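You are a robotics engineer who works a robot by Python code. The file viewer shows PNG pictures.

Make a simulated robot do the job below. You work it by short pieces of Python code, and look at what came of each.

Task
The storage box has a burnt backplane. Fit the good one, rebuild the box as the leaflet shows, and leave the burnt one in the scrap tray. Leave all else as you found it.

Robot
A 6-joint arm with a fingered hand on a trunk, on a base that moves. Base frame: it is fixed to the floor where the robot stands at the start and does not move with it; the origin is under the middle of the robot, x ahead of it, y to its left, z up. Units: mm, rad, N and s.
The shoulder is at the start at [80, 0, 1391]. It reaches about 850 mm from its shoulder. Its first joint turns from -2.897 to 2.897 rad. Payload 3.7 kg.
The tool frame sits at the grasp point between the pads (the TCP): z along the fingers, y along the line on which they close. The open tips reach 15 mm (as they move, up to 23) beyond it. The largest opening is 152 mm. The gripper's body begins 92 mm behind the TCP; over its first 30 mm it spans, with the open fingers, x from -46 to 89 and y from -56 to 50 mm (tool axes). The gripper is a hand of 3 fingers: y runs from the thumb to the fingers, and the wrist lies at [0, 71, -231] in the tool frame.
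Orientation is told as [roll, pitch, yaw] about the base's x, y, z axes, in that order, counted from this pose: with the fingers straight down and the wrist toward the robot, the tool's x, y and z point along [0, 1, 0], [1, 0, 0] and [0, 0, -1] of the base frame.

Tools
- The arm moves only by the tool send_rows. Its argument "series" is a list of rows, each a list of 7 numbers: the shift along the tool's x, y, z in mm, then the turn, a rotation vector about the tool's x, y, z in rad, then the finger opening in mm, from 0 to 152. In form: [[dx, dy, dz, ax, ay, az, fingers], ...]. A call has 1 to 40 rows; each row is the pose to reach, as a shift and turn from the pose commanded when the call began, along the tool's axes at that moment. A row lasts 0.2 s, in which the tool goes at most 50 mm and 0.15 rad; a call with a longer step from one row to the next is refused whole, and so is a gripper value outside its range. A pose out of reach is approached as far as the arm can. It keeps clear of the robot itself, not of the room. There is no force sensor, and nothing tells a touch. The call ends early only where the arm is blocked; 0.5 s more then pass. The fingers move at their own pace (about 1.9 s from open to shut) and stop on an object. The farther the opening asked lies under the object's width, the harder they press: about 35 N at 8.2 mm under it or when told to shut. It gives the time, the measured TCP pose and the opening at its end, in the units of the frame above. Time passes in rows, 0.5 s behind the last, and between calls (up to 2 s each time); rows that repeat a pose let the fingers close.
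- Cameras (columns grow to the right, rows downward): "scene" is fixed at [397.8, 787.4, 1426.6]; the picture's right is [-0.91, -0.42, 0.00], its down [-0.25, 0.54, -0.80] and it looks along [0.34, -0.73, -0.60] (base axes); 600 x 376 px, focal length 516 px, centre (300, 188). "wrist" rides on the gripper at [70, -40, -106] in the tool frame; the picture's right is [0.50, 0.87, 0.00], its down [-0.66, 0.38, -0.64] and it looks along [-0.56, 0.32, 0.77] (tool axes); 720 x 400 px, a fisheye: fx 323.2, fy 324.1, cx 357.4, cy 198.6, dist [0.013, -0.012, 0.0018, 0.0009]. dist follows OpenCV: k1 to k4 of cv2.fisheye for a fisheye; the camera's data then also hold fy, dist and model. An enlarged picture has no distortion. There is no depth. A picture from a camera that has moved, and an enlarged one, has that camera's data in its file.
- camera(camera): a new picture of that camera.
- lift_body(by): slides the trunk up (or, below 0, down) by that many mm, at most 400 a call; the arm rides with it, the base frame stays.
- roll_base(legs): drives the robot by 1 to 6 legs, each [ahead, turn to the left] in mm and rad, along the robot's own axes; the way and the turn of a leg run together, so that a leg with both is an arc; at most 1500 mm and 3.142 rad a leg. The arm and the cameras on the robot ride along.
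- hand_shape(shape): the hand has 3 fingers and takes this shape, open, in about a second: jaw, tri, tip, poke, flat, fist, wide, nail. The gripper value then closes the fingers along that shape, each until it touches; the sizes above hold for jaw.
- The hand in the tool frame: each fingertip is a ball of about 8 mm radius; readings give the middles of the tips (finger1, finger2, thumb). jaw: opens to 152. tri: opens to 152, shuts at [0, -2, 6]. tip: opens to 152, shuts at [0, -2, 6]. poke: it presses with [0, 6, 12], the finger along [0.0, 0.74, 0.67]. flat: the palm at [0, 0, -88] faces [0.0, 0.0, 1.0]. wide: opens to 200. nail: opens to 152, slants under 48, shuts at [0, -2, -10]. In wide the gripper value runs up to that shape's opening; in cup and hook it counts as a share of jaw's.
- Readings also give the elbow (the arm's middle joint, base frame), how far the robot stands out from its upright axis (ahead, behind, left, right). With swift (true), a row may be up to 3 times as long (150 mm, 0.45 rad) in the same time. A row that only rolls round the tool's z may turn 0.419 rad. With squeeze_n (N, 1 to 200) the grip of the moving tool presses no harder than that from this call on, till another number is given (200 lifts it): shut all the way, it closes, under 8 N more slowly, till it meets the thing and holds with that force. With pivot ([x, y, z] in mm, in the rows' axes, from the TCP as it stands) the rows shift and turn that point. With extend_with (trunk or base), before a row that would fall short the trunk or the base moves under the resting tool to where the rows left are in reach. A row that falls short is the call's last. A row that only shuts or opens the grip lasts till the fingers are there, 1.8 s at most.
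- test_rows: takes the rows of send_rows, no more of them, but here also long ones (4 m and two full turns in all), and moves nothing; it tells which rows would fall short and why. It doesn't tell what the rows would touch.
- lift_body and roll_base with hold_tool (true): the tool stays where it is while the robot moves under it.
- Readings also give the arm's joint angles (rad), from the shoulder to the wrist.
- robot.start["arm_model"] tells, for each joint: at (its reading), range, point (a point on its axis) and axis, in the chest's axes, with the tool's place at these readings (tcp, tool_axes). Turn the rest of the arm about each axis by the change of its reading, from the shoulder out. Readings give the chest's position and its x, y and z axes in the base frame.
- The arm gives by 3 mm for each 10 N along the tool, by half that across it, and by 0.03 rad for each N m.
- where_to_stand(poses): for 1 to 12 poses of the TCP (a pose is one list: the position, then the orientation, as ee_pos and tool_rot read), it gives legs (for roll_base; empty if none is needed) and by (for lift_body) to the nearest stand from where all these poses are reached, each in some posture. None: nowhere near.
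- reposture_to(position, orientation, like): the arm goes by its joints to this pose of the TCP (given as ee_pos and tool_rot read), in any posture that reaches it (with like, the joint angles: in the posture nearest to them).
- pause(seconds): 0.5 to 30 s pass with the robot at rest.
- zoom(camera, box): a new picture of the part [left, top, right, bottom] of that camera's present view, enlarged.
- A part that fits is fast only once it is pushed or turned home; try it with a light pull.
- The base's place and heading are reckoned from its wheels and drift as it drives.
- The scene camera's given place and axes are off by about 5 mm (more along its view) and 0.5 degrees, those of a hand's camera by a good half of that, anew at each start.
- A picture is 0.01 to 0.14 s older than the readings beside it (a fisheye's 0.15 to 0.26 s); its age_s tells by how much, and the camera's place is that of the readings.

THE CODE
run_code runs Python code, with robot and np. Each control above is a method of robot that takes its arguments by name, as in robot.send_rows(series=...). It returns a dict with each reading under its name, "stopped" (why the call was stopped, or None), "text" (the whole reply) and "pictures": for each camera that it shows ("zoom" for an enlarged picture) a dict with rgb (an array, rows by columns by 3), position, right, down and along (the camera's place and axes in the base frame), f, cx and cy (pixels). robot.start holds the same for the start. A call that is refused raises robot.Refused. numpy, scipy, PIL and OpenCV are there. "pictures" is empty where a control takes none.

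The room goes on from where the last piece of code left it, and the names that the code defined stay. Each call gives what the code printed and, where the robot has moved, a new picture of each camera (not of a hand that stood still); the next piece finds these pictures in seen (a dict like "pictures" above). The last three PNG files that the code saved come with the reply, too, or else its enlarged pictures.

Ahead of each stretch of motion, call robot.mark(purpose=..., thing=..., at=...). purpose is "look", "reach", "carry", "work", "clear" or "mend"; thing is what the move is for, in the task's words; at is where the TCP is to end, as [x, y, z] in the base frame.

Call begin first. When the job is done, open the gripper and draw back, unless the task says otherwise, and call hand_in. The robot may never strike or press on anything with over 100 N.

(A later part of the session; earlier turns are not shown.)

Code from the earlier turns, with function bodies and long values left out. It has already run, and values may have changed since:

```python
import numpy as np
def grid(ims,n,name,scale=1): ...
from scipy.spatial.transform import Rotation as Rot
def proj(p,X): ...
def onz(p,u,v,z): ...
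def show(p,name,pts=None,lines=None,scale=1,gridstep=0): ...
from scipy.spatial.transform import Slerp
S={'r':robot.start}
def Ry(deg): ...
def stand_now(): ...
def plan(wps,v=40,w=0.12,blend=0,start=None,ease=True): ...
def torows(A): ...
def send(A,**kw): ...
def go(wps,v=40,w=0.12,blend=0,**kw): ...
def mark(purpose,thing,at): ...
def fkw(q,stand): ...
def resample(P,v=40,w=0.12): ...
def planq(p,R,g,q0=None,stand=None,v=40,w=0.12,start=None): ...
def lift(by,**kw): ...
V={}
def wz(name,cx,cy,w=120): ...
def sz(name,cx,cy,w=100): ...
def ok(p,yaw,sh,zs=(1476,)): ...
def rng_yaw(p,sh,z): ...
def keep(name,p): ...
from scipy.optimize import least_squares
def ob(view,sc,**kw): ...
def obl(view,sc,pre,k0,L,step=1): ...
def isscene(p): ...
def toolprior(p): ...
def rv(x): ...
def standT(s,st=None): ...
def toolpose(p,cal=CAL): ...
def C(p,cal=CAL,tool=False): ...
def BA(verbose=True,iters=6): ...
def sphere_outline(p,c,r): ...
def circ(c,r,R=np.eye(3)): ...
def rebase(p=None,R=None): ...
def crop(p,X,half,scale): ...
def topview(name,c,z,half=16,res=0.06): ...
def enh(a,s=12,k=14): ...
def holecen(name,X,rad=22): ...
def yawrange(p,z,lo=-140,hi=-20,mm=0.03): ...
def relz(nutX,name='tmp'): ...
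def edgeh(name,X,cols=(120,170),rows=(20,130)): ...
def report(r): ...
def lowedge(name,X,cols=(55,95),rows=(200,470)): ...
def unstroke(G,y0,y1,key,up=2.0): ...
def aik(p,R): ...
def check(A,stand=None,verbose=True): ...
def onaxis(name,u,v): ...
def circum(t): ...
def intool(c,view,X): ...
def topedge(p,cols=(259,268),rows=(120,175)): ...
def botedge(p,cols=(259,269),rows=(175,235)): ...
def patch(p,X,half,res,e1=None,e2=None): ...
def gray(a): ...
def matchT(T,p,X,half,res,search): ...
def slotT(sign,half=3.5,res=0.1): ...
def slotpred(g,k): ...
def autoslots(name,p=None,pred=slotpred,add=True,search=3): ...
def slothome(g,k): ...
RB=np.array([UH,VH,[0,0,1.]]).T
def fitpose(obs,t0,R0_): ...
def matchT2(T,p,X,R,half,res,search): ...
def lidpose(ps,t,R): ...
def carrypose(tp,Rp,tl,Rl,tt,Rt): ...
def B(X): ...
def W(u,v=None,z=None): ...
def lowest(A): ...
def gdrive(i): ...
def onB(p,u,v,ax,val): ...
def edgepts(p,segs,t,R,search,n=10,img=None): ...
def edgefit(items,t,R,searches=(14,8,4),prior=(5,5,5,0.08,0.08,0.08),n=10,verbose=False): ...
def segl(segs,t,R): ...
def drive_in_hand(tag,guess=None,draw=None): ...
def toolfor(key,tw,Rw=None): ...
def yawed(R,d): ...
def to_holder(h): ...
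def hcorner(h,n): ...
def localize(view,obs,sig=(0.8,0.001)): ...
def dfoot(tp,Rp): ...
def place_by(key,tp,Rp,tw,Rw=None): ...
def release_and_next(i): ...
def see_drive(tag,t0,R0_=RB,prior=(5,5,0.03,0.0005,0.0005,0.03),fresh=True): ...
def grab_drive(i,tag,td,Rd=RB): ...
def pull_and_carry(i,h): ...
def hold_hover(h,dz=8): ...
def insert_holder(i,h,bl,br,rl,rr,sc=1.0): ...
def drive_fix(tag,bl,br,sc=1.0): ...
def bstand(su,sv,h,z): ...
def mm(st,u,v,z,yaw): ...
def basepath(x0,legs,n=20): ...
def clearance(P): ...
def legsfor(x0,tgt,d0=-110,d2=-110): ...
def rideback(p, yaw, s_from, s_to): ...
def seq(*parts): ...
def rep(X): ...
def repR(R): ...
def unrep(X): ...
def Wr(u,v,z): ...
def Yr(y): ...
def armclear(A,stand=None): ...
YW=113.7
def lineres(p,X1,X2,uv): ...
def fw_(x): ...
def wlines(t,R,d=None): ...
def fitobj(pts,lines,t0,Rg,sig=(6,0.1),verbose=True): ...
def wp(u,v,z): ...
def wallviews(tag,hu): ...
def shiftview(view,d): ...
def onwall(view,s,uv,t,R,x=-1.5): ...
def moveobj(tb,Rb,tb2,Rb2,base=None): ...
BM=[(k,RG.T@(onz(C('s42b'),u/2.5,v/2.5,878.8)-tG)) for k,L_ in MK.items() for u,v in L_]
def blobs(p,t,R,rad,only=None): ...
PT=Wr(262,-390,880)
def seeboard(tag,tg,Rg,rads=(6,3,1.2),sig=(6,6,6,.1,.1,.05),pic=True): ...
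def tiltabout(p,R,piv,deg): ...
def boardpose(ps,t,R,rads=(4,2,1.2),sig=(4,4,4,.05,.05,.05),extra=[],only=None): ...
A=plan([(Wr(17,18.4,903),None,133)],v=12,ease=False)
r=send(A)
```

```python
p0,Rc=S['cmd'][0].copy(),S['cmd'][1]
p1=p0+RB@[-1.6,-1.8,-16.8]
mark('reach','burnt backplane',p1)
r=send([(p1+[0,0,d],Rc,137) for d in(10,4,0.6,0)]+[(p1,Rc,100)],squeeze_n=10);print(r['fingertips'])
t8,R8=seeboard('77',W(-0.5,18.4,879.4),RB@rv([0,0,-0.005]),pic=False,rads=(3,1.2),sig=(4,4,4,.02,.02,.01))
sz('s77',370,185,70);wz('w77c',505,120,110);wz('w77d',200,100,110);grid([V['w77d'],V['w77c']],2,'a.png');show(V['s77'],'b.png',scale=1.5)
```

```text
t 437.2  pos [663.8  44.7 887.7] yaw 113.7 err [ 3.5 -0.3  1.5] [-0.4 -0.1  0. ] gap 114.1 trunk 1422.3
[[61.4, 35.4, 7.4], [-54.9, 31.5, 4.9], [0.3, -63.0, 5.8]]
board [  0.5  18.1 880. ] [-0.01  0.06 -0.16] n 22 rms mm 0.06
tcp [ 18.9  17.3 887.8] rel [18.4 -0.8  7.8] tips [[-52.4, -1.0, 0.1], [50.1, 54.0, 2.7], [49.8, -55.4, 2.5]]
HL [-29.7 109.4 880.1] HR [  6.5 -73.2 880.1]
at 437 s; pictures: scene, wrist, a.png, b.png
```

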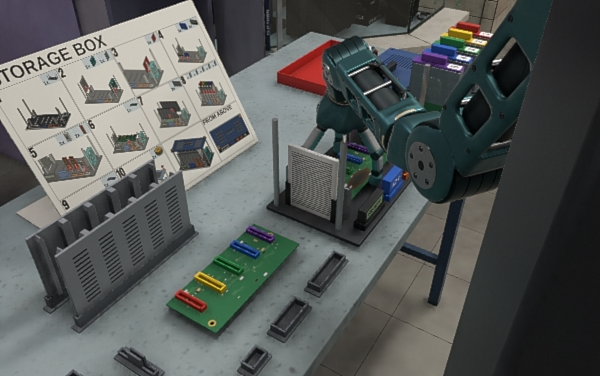

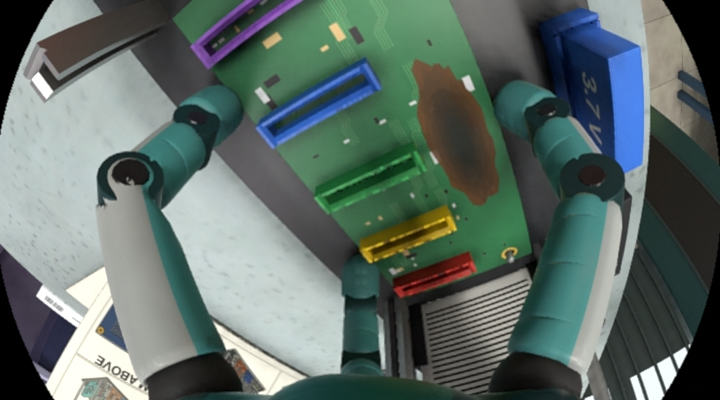

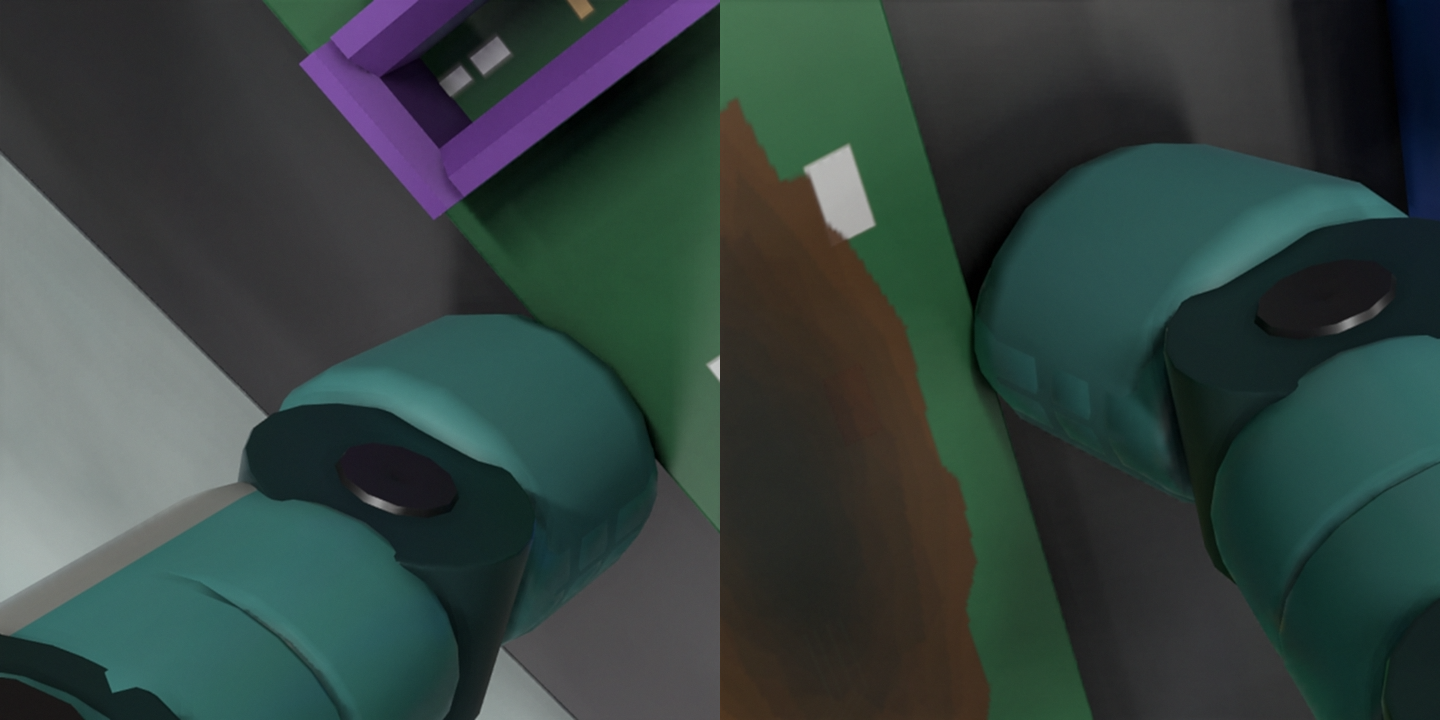

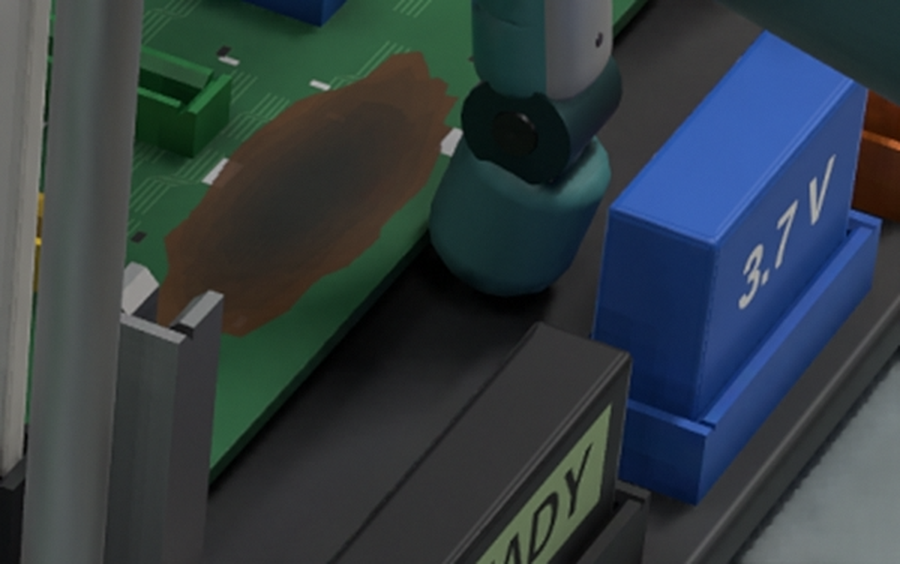

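```python
p0,Rc=S['cmd'][0].copy(),S['cmd'][1]
p1,R1=tiltabout(p0+RB@[-1.8,0.6,-0.5],Rc,rep(t8+R8@[-52,0,0]),1.3)
print(p1-p0)
r=send([(p0,Rc,134),(p1,R1,134),(p1,R1,134),(p1,R1,100)],squeeze_n=9);print(r['fingertips'])
t8,R8=seeboard('78',W(-0.5,18.4,879.4),RB@rv([0,0,-0.005]),pic=False,rads=(3,1.2),sig=(4,4,4,.02,.02,.01))
wz('w78c',505,120,110);wz('w78d',200,100,110);grid([V['w78d'],V['w78c']],2,'a.png')
```

```text
[-1.61  0.78 -1.98]
t 439.1  pos [660.6  48.3 888. ] yaw 113.6 err [1.9 2.6 3.8] [ 0.2 -0.8 -0.1] gap 122.2 trunk 1420.6
[[57.4, 32.9, 6.9], [-59.9, 34.6, 7.6], [0.3, -67.5, 6.7]]
board [ -0.8  19.5 878.9] [ 0.04  0.16 -0.48] n 20 rms mm 0.06
tcp [ 15.5  19.6 887.6] rel [16.3  0.2  8.7] tips [[-49.9, -0.4, 2.2], [50.4, 60.4, 1.1], [50.1, -58.1, 1.5]]
HL [-30.5 111.  879.1] HR [  4.7 -71.9 878.9]
at 439 s; pictures: scene, wrist, a.png
```

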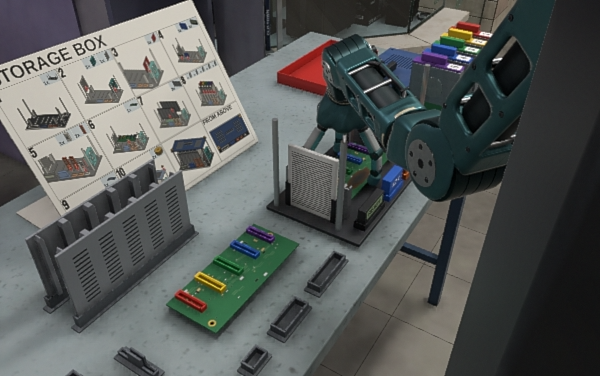

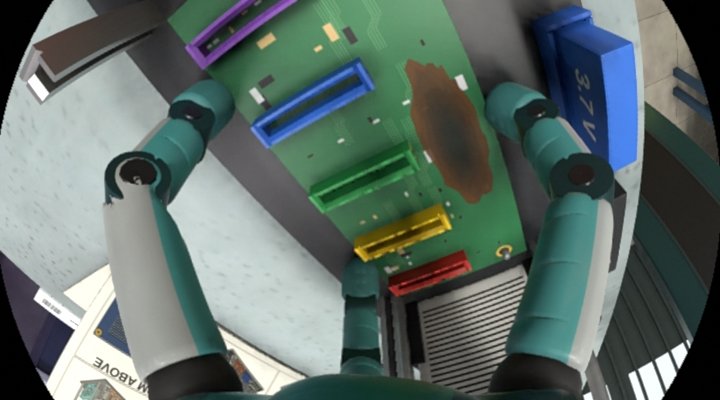

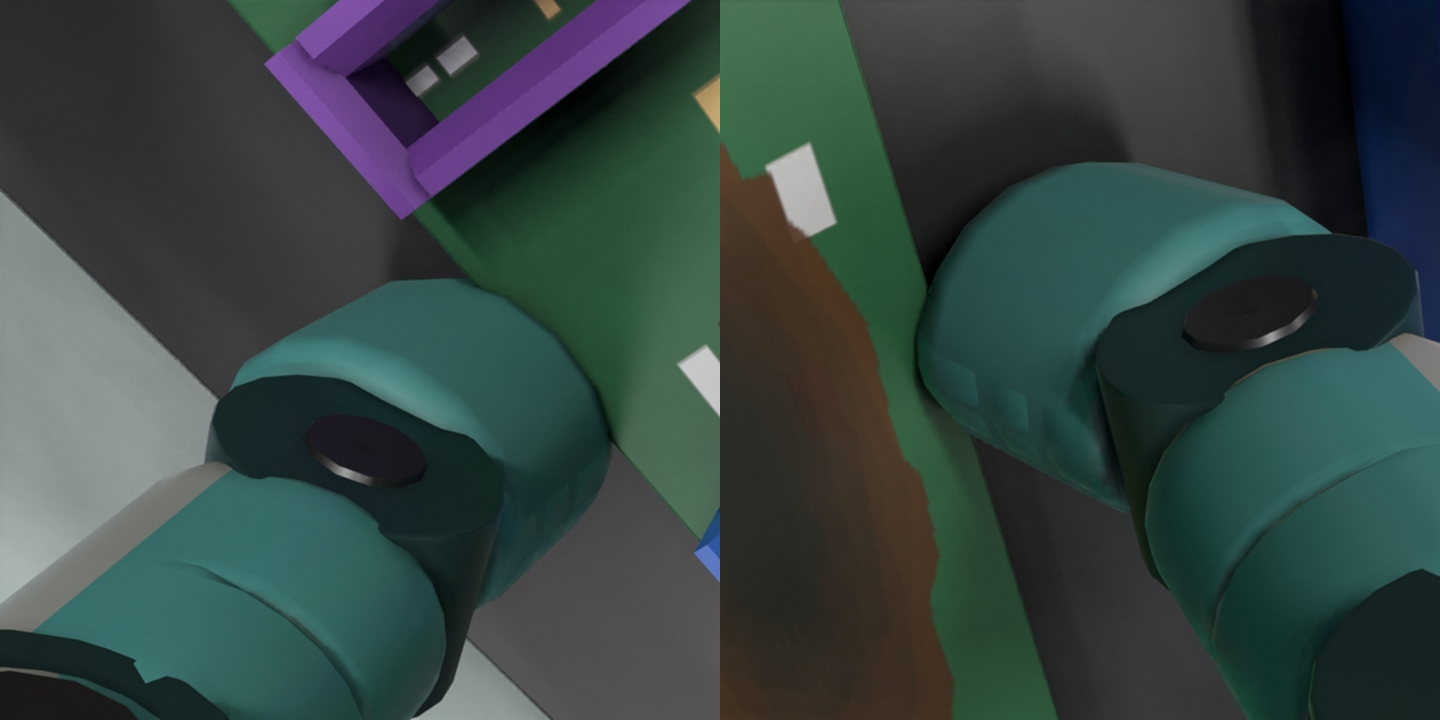

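```python
mark('carry','burnt backplane',PT)
r=lift(22);print(r['fingertips'],r['finger_gap'])
for dz in(17,0):
    t7,R7=seeboard('79',t8+[0,0,dz],R8,pic=(dz==17))
sz('s79',355,170,110);show(V['s79'],'b.png',scale=2)
```

```text
t 440.1  pos [659.7  47.6 906.1] yaw 113.6 err [ 1.   1.9 -0.1] [-0.2  0.  -0.2] gap 100.6 trunk 1444.6
[[50.3, 29.2, 6.3], [-51.0, 28.6, 5.0], [-0.5, -59.7, 5.4]] 100.6
board [ -0.1  18.7 879.1] [-0.07  0.11 -0.29] n 20 rms mm 0.05
tcp [ 14.6  18.8 906. ] rel [14.6  0.1 26.9] tips [[-43.7, 0.1, 21.8], [44.2, 50.5, 21.1], [44.9, -51.3, 21.1]]
HL [-30.1 110.1 879. ] HR [  5.7 -72.7 879.2]
board [ -0.1  18.7 879.1] [-0.14  0.11 -0.3 ] n 22 rms mm 0.05
tcp [ 14.6  18.8 906. ] rel [14.6  0.1 26.9] tips [[-43.7, 0.0, 21.8], [44.2, 50.4, 21.2], [44.9, -51.3, 21.0]]
HL [-30.1 110.1 878.9] HR [  5.6 -72.6 879.3]
at 440 s; pictures: scene, wrist, a.png, b.png
```

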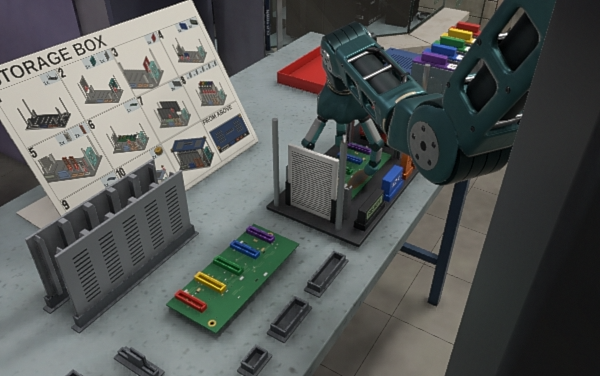

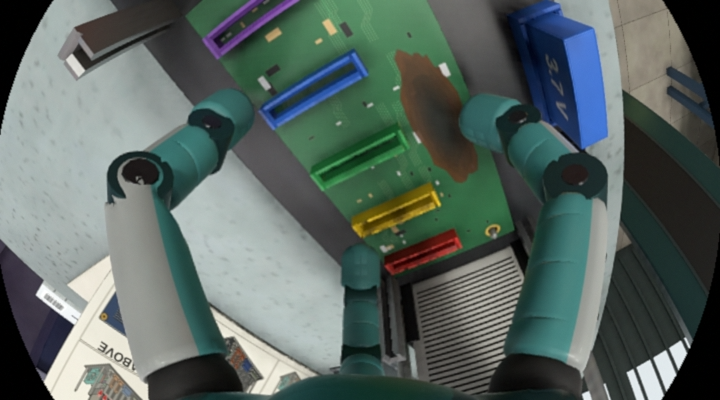

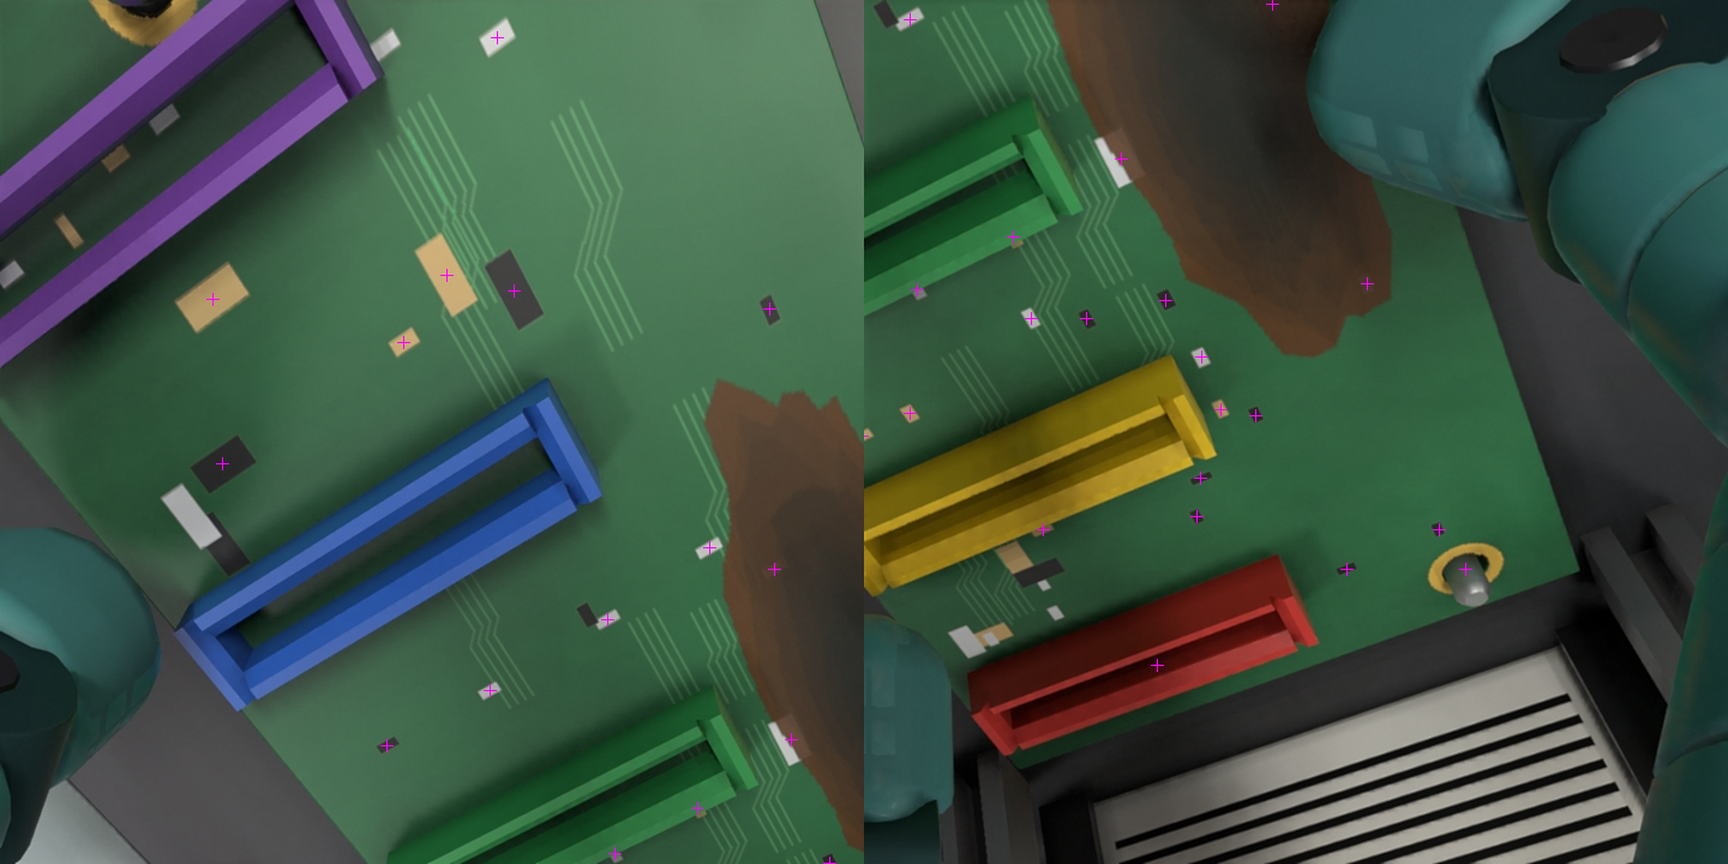

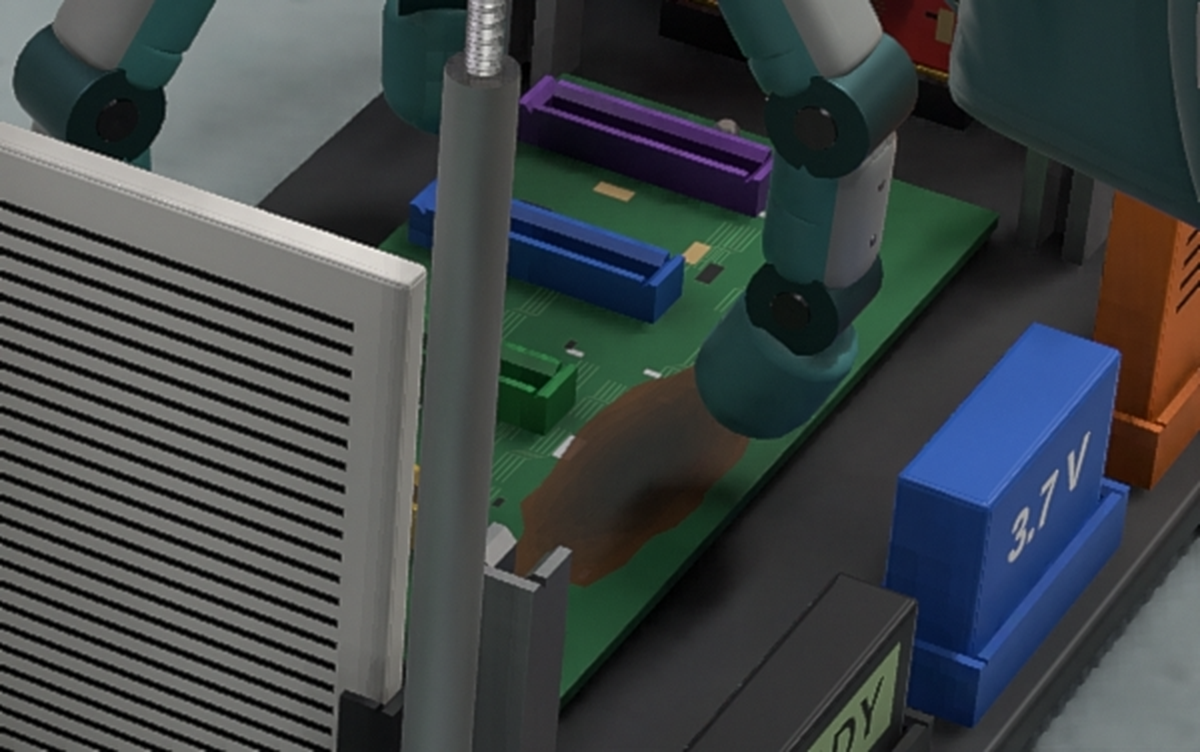

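```python
mark('mend','burnt backplane',Wr(0,18.5,894))
Rc=Yr(YW);pg=Wr(-0.6,18.0,892.3)
A=[(Wr(11,18.2,906),Rc,84),(Wr(6,18,906),Rc,68),(Wr(2,18,906),Rc,52),(Wr(-0.6,18,906),Rc,37),(Wr(-0.6,18,906),Rc,24),(Wr(-0.6,18,903),Rc,24),(Wr(-0.6,18,902.5),Rc,24)]
r=send(A,squeeze_n=14);print(r['fingertips'],r['finger_gap'])
t9,R9=seeboard('80',W(-0.3,18.4,879.3),RB@rv([0,0,-0.005]),pic=False,rads=(3,1.2),sig=(4,4,4,.003,.003,.01))
```

```text
t 442.9  pos [646.7  50.  904.9] yaw 113.6 err [2.2 1.9 2.4] [ 0.1  0.  -0.1] gap 23.7 trunk 1444.6
[[17.2, 9.7, 6.0], [-17.2, 10.0, 5.9], [-0.1, -20.0, 6.0]] 23.7
board [ -0.6  19.9 879.8] [-0.02 -0.02 -0.25] n 19 rms mm 0.06
tcp [  1.2  20.  904.2] rel [ 1.8  0.1 24.4] tips [[-17.9, -0.1, 18.4], [11.7, 17.4, 18.5], [12.0, -17.1, 18.4]]
HL [-30.7 111.2 879.8] HR [  5.2 -71.5 879.8]
at 443 s; pictures: scene, wrist, 669_zoom.png, 670_zoom.png
```

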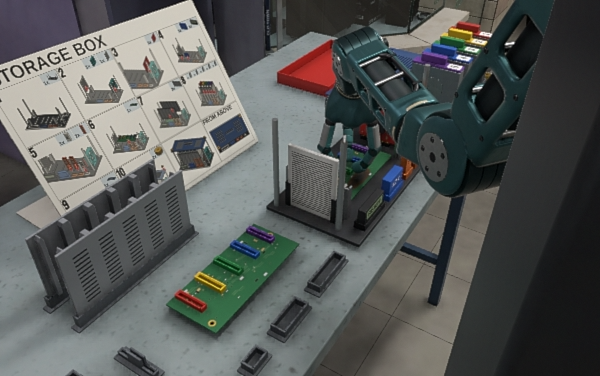

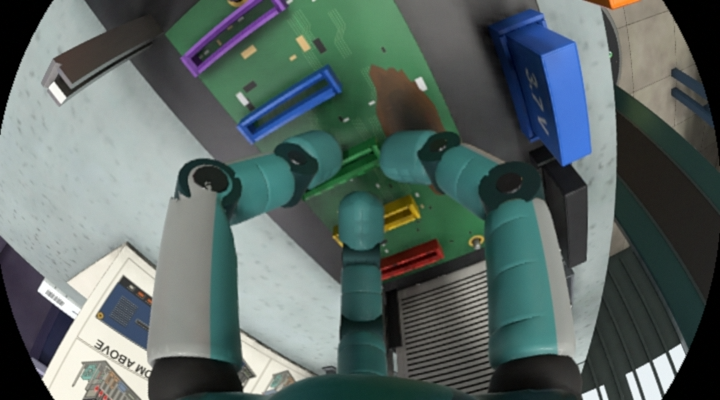

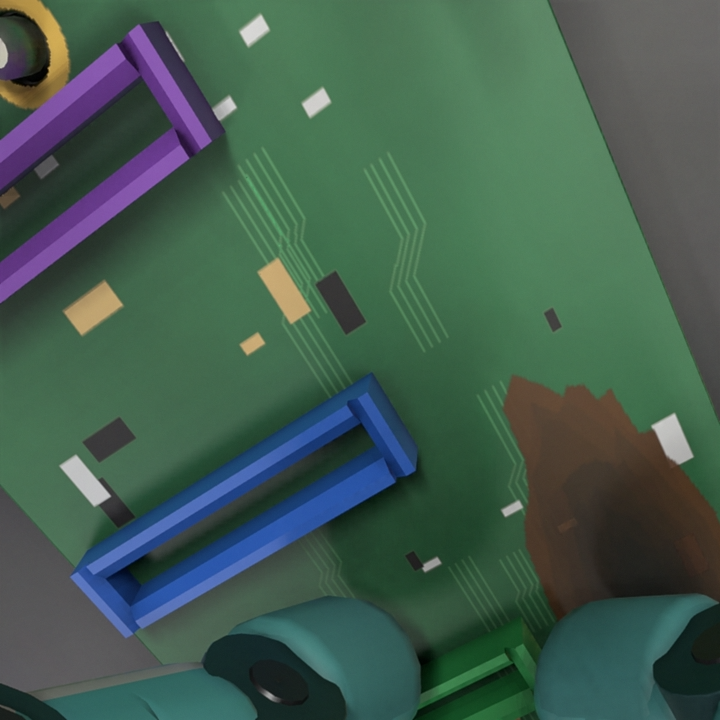

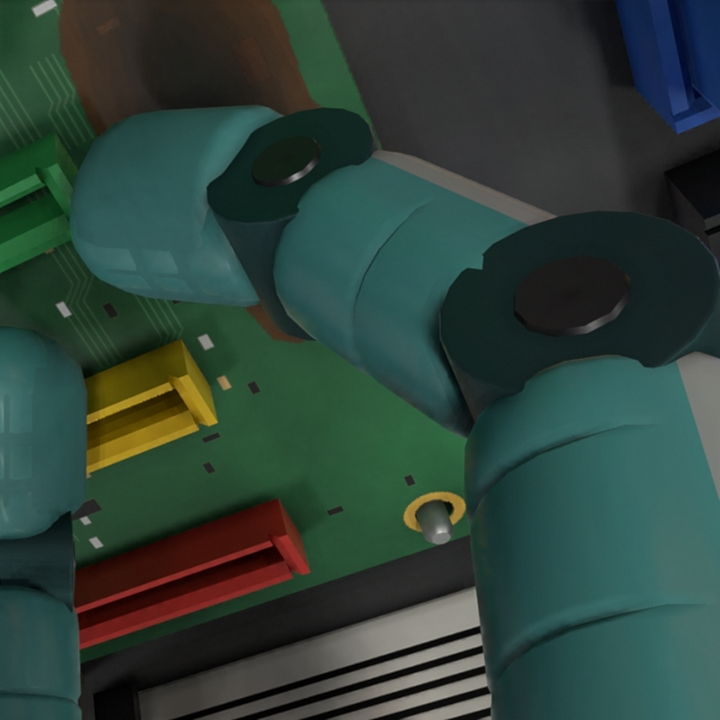

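```python
p0,Rc=S['cmd'][0].copy(),S['cmd'][1]
p1=p0+RB@[-0.5,0,-11]
r=send([(p1+[0,0,d],Rc,24) for d in(6,2,0)]+[(p1,Rc,8)],squeeze_n=14);print(r['fingertips'])
t9,R9=seeboard('81',t9,R9,pic=False,rads=(3,1.2),sig=(4,4,4,.003,.003,.01))
r=send([(p1+[0,0,d],Rc,8) for d in(3,5.5,8,10.5,11)]);print(r['fingertips'])
t9,R9=seeboard('82',t9+[0,0,5],R9)
wz('w82P',225,5,70);show(V['w82P'],'b.png')
```

```text
t 444.6  pos [644.8  50.3 893.2] yaw 113.6 err [0.8 2.1 1.7] [-0.1  0.  -0.1] gap 15.2 trunk 1445.3
[[12.5, 6.9, 5.2], [-10.7, 7.0, 5.3], [0.4, -12.5, 5.7]]
board [ -1.1  19.5 877.9] [-0.01 -0.04 -0.24] n 19 rms mm 0.05
tcp [ -0.3  20.1 893.2] rel [ 0.8  0.6 15.4] tips [[-13.5, 0.3, 10.2], [6.6, 12.0, 10.0], [6.8, -10.4, 9.7]]
HL [-31.3 110.8 877.8] HR [  4.7 -71.9 877.9]
t 446.1  pos [644.1  51.7 901.6] yaw 113.7 err [ 0.1  3.5 -0.9] [ 0.1  0.4 -0. ] gap 14.3 trunk 1445.4
[[8.1, 3.6, 2.0], [-8.1, 4.7, 3.9], [0.2, -9.6, 3.7]]
board [  0.2  19.4 883.5] [ 0.25  1.42 -0.22] n 18 rms mm 0.07
tcp [ -1.4  20.9 901.5] rel [-2.   1.6 18. ] tips [[-10.8, 0.6, 15.8], [2.7, 9.7, 14.1], [2.7, -6.8, 14.4]]
HL [-30.  110.7 884.6] HR [  6.  -71.9 882.9]
at 446 s; pictures: scene, wrist, a.png, b.png
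```

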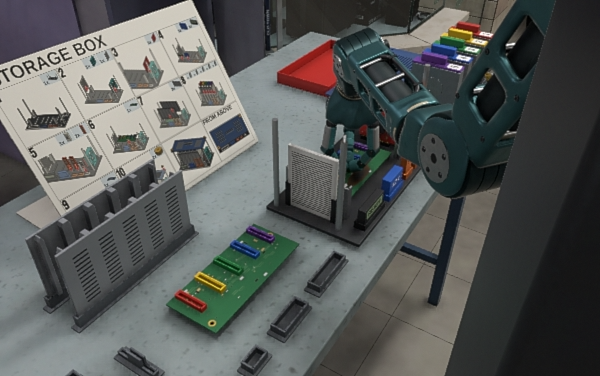

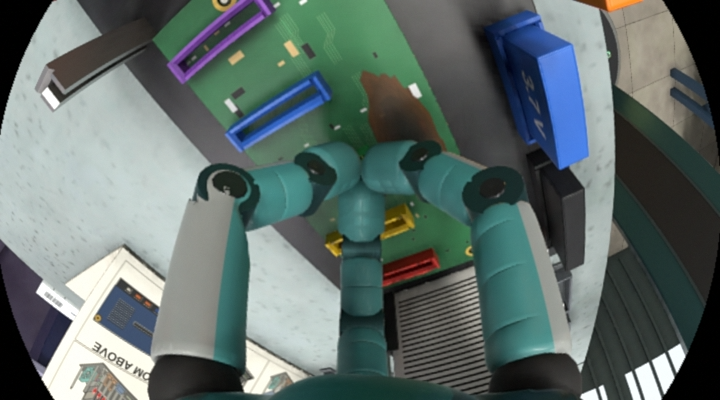

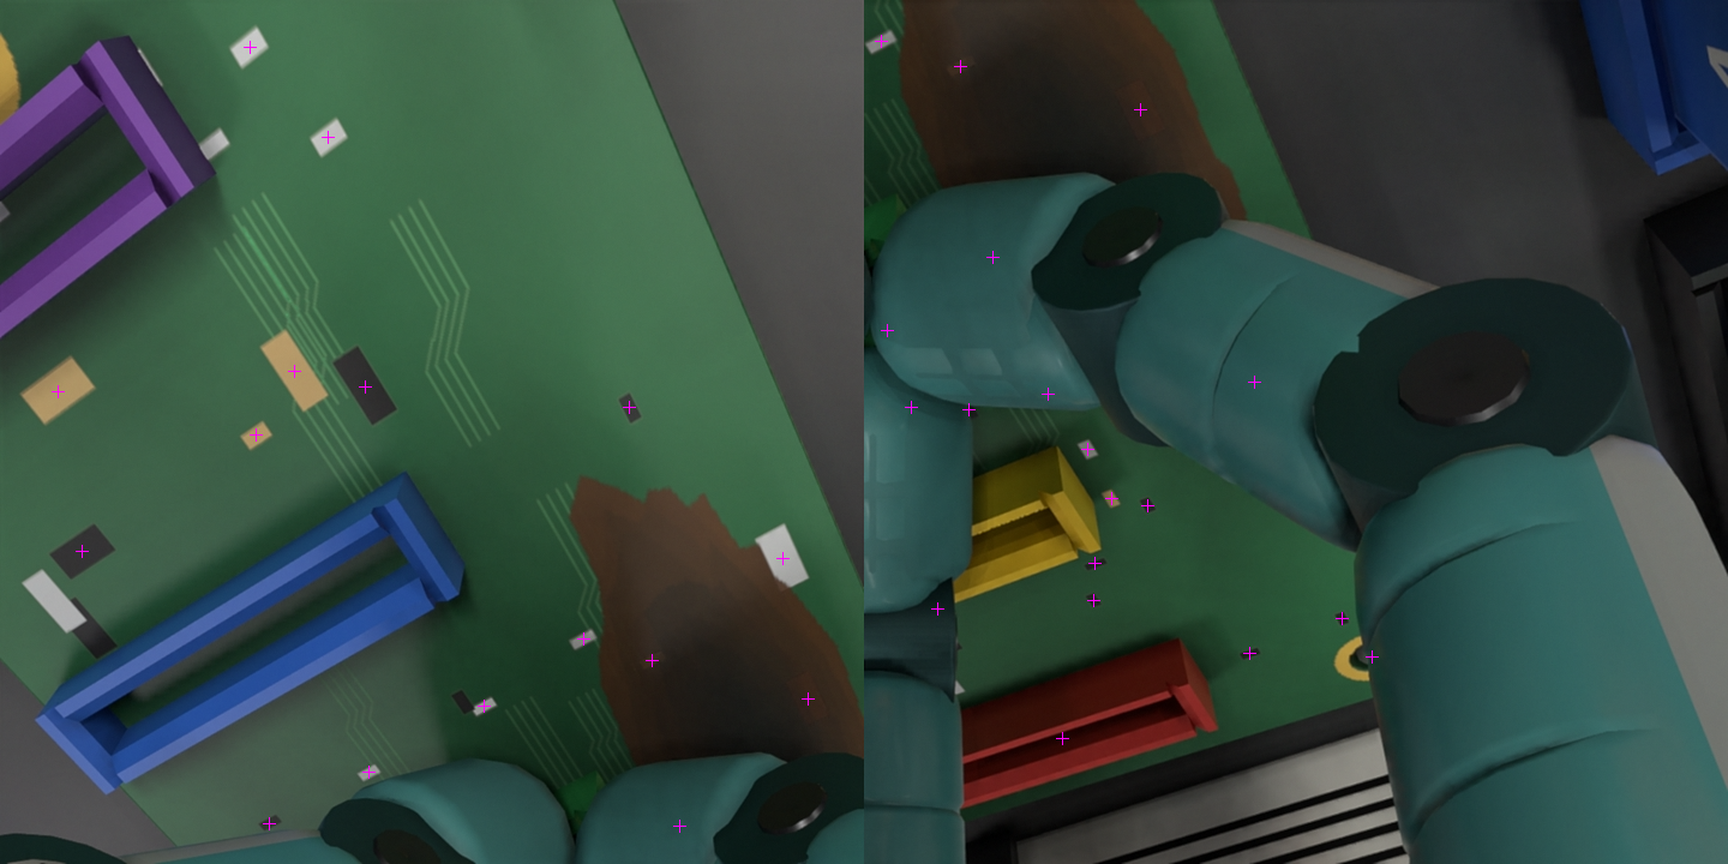

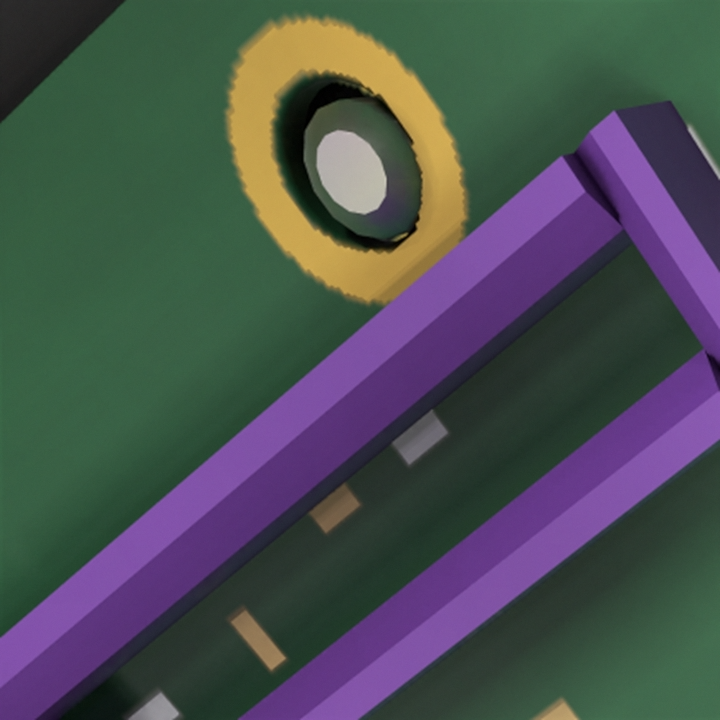

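```python
mark('carry','burnt backplane',PT)
p0,Rc=S['cmd'][0].copy(),S['cmd'][1]
r=send([(p0+RB@np.array(d),Rc,8) for d in((-0.3,0.5,2),(-0.4,0.8,4.5),(-0.4,0.8,7.5),(-0.4,0.8,8))]);print(r['fingertips'])
t9,R9=seeboard('83',t9+[0,0,8],R9)
wz('w83P',222,5,70);wz('w83L',468,245,50);grid([V['w83P'],V['w83L']],2,'b.png',0.8)
```

```text
t 447.4  pos [646.2  50.5 911.2] yaw 113.6 err [2.5 1.5 0.7] [ 0.   0.  -0.1] gap 14.7 trunk 1444.4
[[4.9, 3.1, 0.8], [-8.6, 4.9, 2.9], [0.2, -9.6, 3.7]]
board [  4.4  19.  892.4] [2.   9.04 0.09] n 13 rms mm 0.07
tcp [  0.8  20.9 911.3] rel [-6.5  2.5 18. ] tips [[-12.1, 2.8, 16.3], [-1.1, 11.0, 15.6], [-1.4, -6.0, 15.3]]
HL [-25.6 110.  900.4] HR [ 10.4 -72.3 888.3]
at 447 s; pictures: scene, wrist, a.png, b.png
```

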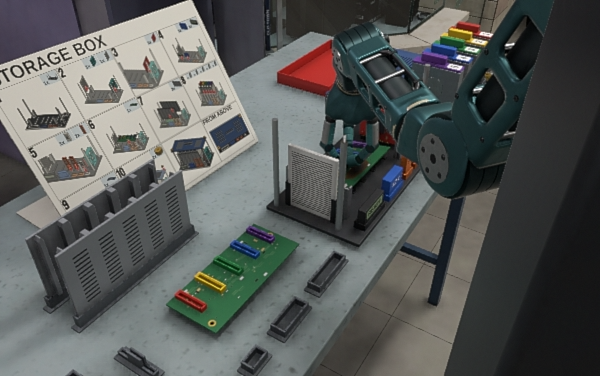

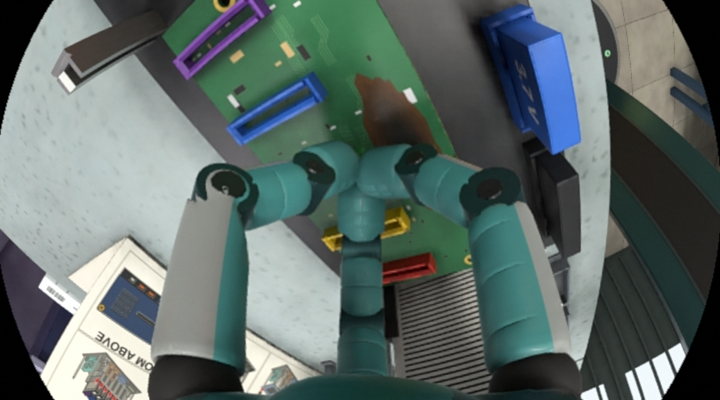

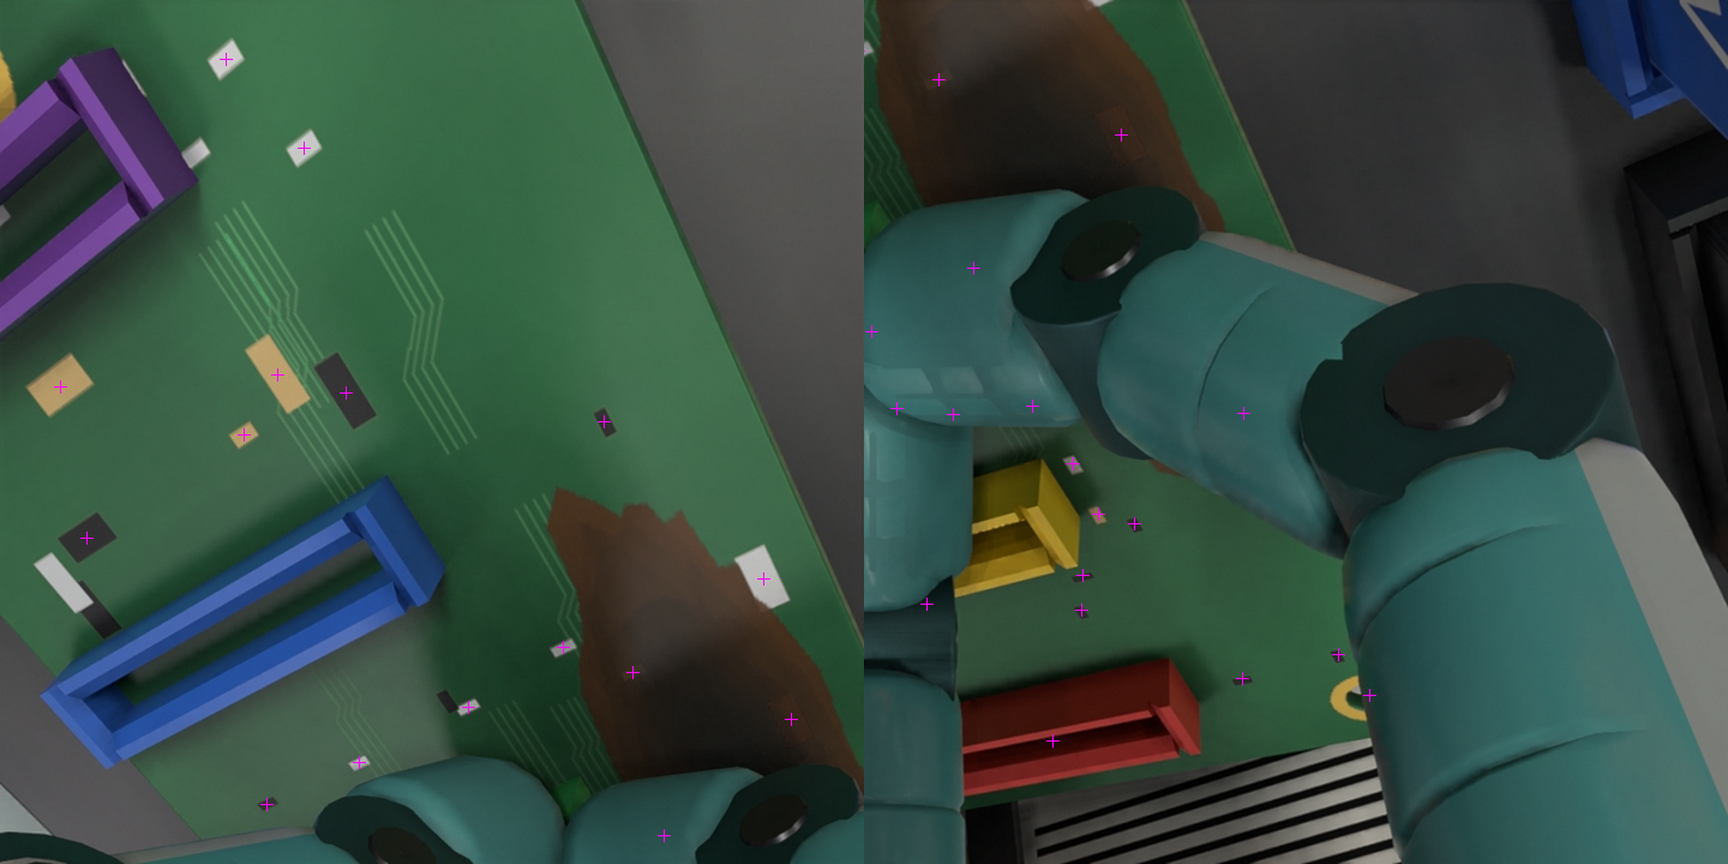

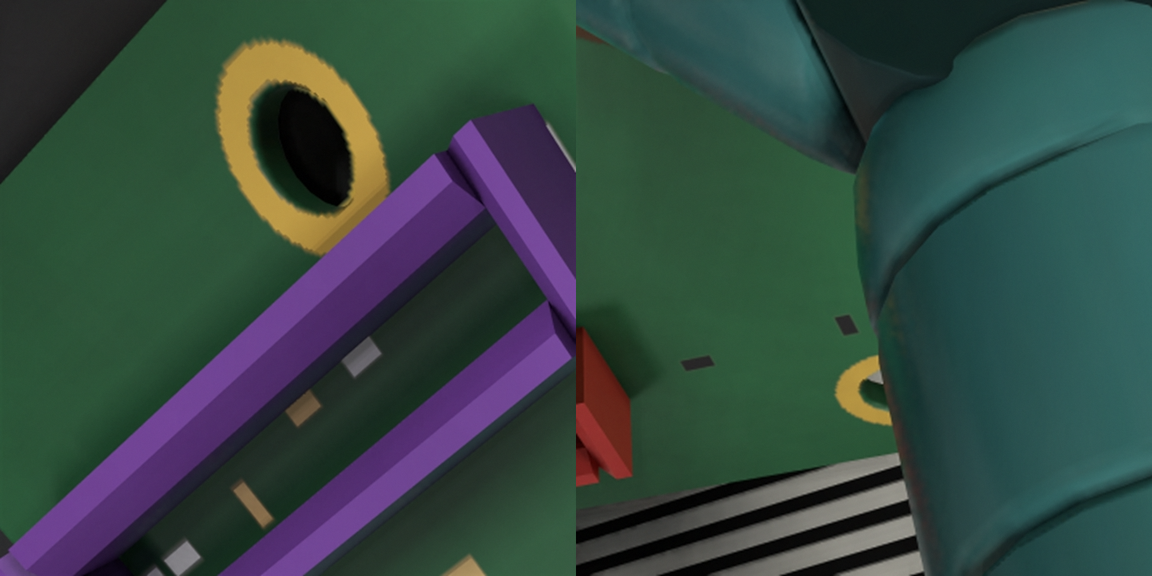

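```python
mark('mend','burnt backplane',Wr(20,18.5,900))
p0,Rc=S['cmd'][0].copy(),S['cmd'][1]
r=send([(p0+RB@np.array(d),Rc,8) for d in((-0.3,0,-2.5),(-0.5,0,-5),(-0.5,0,-6),(-0.5,0,-6.2))]);print(r['fingertips'])
t9,R9=seeboard('84',t9+[0,0,-5],RB@rv(np.radians([0,8,0])))
```

```text
t 448.6  pos [645.2  52.2 905.3] yaw 113.6 err [2.  3.2 1. ] [ 0.   0.  -0.1] gap 13.8 trunk 1444.4
[[4.1, 2.7, 1.5], [-9.2, 5.2, 4.0], [0.2, -9.6, 3.7]]
board [  3.8  19.5 886.1] [-1.46  7.43 -0.14] n 18 rms mm 0.06
tcp [ -0.2  21.9 905.2] rel [-6.4  1.8 18.5] tips [[-11.1, 2.1, 16.4], [-0.6, 11.0, 15.5], [-1.3, -6.5, 15.3]]
HL [-26.4 110.9 887.7] HR [  9.9 -71.8 887.6]
at 449 s; pictures: scene, wrist, a.png
```

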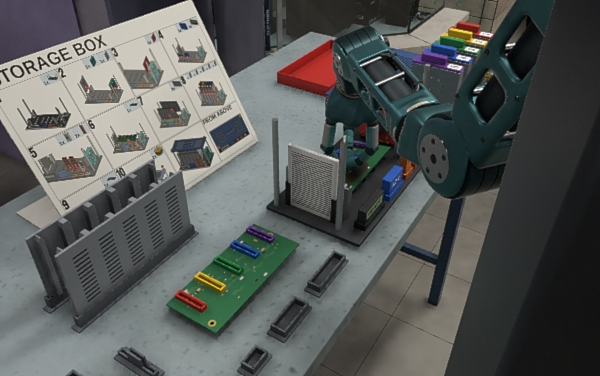

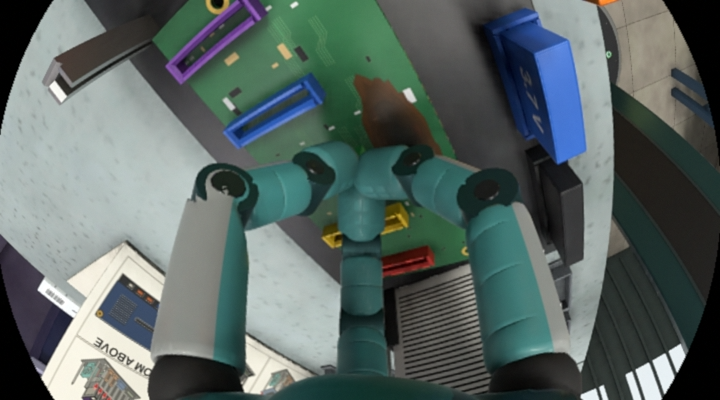

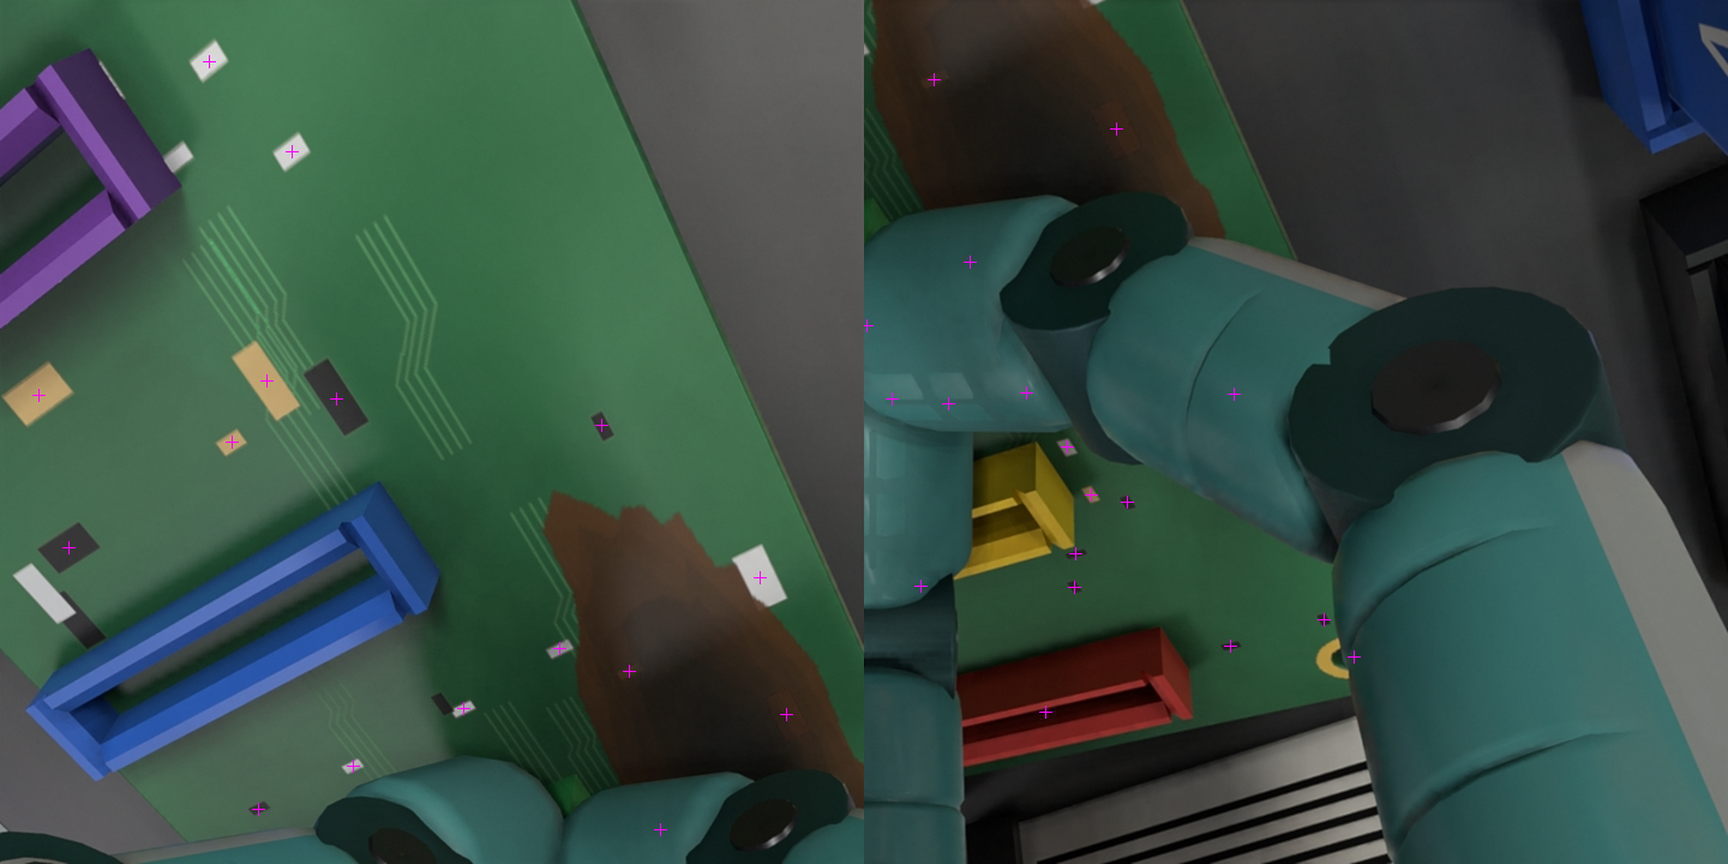

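```python
def edgegrip(tb,Rb,hs=(-1.8,5.5,-1.5),u0=19,v0=-12,tz=6.6):
    a=np.array([-52,v0,hs[0]]);b=np.array([51,v0+57,hs[1]]);c=np.array([51,v0-57,hs[2]])
    n=np.cross(c-a,b-a);n/=np.linalg.norm(n);e1=(b+c)/2-a;e1/=np.linalg.norm(e1);F=np.stack([e1,np.cross(n,e1),n],1)
    cen=a+e1*(u0+52)/e1[0]
    return tb+Rb@(cen+n*tz),Rb@F@RB.T@Ry(YW)
p0,Rc=S['cmd'][0].copy(),S['cmd'][1]
tg,Rg=edgegrip(t9,R9);print(B(tg),np.degrees(Rot.from_matrix(RB.T@Rg@Ry(YW).T@RB).as_rotvec()))
ph,Rh=rep(tg)+[0,0,21]-[1.5,1.5,0],repR(Rg)
A=seq(('g',8),('g',20))[1:]
S_=S['cmd'];A=[(p0+[0,0,0.5],Rc,22)]
A+=[(p0+[0,0,8],Rc,30)]
sl=Slerp([0,1],Rot.from_matrix([Rc,Rh]))
for s,g in zip((.15,.3,.45,.6,.75,.9,1),(45,60,76,92,108,122,133)): A.append((p0+[0,0,11]+(ph-p0-[0,0,11])*s,sl(s).as_matrix(),g))
A+=[(ph-[0,0,4],Rh,133),(ph-[0,0,4.5],Rh,133)]
assert check(A);print(armclear(A),[round(a[0][2]) for a in A])
send([(p0,Rc,22)],squeeze_n=9)
r=send(A[1:]);print(r['fingertips'])
t10,R10=seeboard('85',t9,R9,pic=False)
sz('s85',345,165,130);show(V['s85'],'b.png',scale=2)
```

```text
[ 23.33   7.26 891.32] [ 2.04  5.31 -0.28]
rows 11 min margin 0.30 at 2 max joint step 0.04
(98, 0, (-60.5, 161.6, 1050), [-247.0, 237.0, 1129.0]) [905, 912, 915, 914, 914, 914, 913, 913, 912, 908, 908]
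t 449.7  pos [645.   52.5 905. ] yaw 113.6 err [1.8 3.5 0.7] [ 0.   0.  -0.1] gap 22.1 trunk 1444.4
t 452.1  pos [668.8  35.1 910. ] yaw 113.4 err [3.2 1.8 2.2] [ 0.1 -0.1  0.1] gap 124.9 trunk 1444.4
[[64.0, 36.7, 6.6], [-64.3, 36.7, 6.8], [-0.2, -74.8, 6.9]]
board [  4.6  19.  887. ] [-1.49  7.56  0.2 ] n 20 rms mm 0.06
tcp [ 24.2   7.5 909.7] rel [ 16.4 -12.3  24.8] tips [[-57.0, -11.8, 15.2], [54.0, 51.9, 23.5], [54.3, -76.5, 15.3]]
HL [-26.1 110.2 888.6] HR [ 11.2 -72.2 888.5]
at 452 s; pictures: scene, wrist, b.png
```

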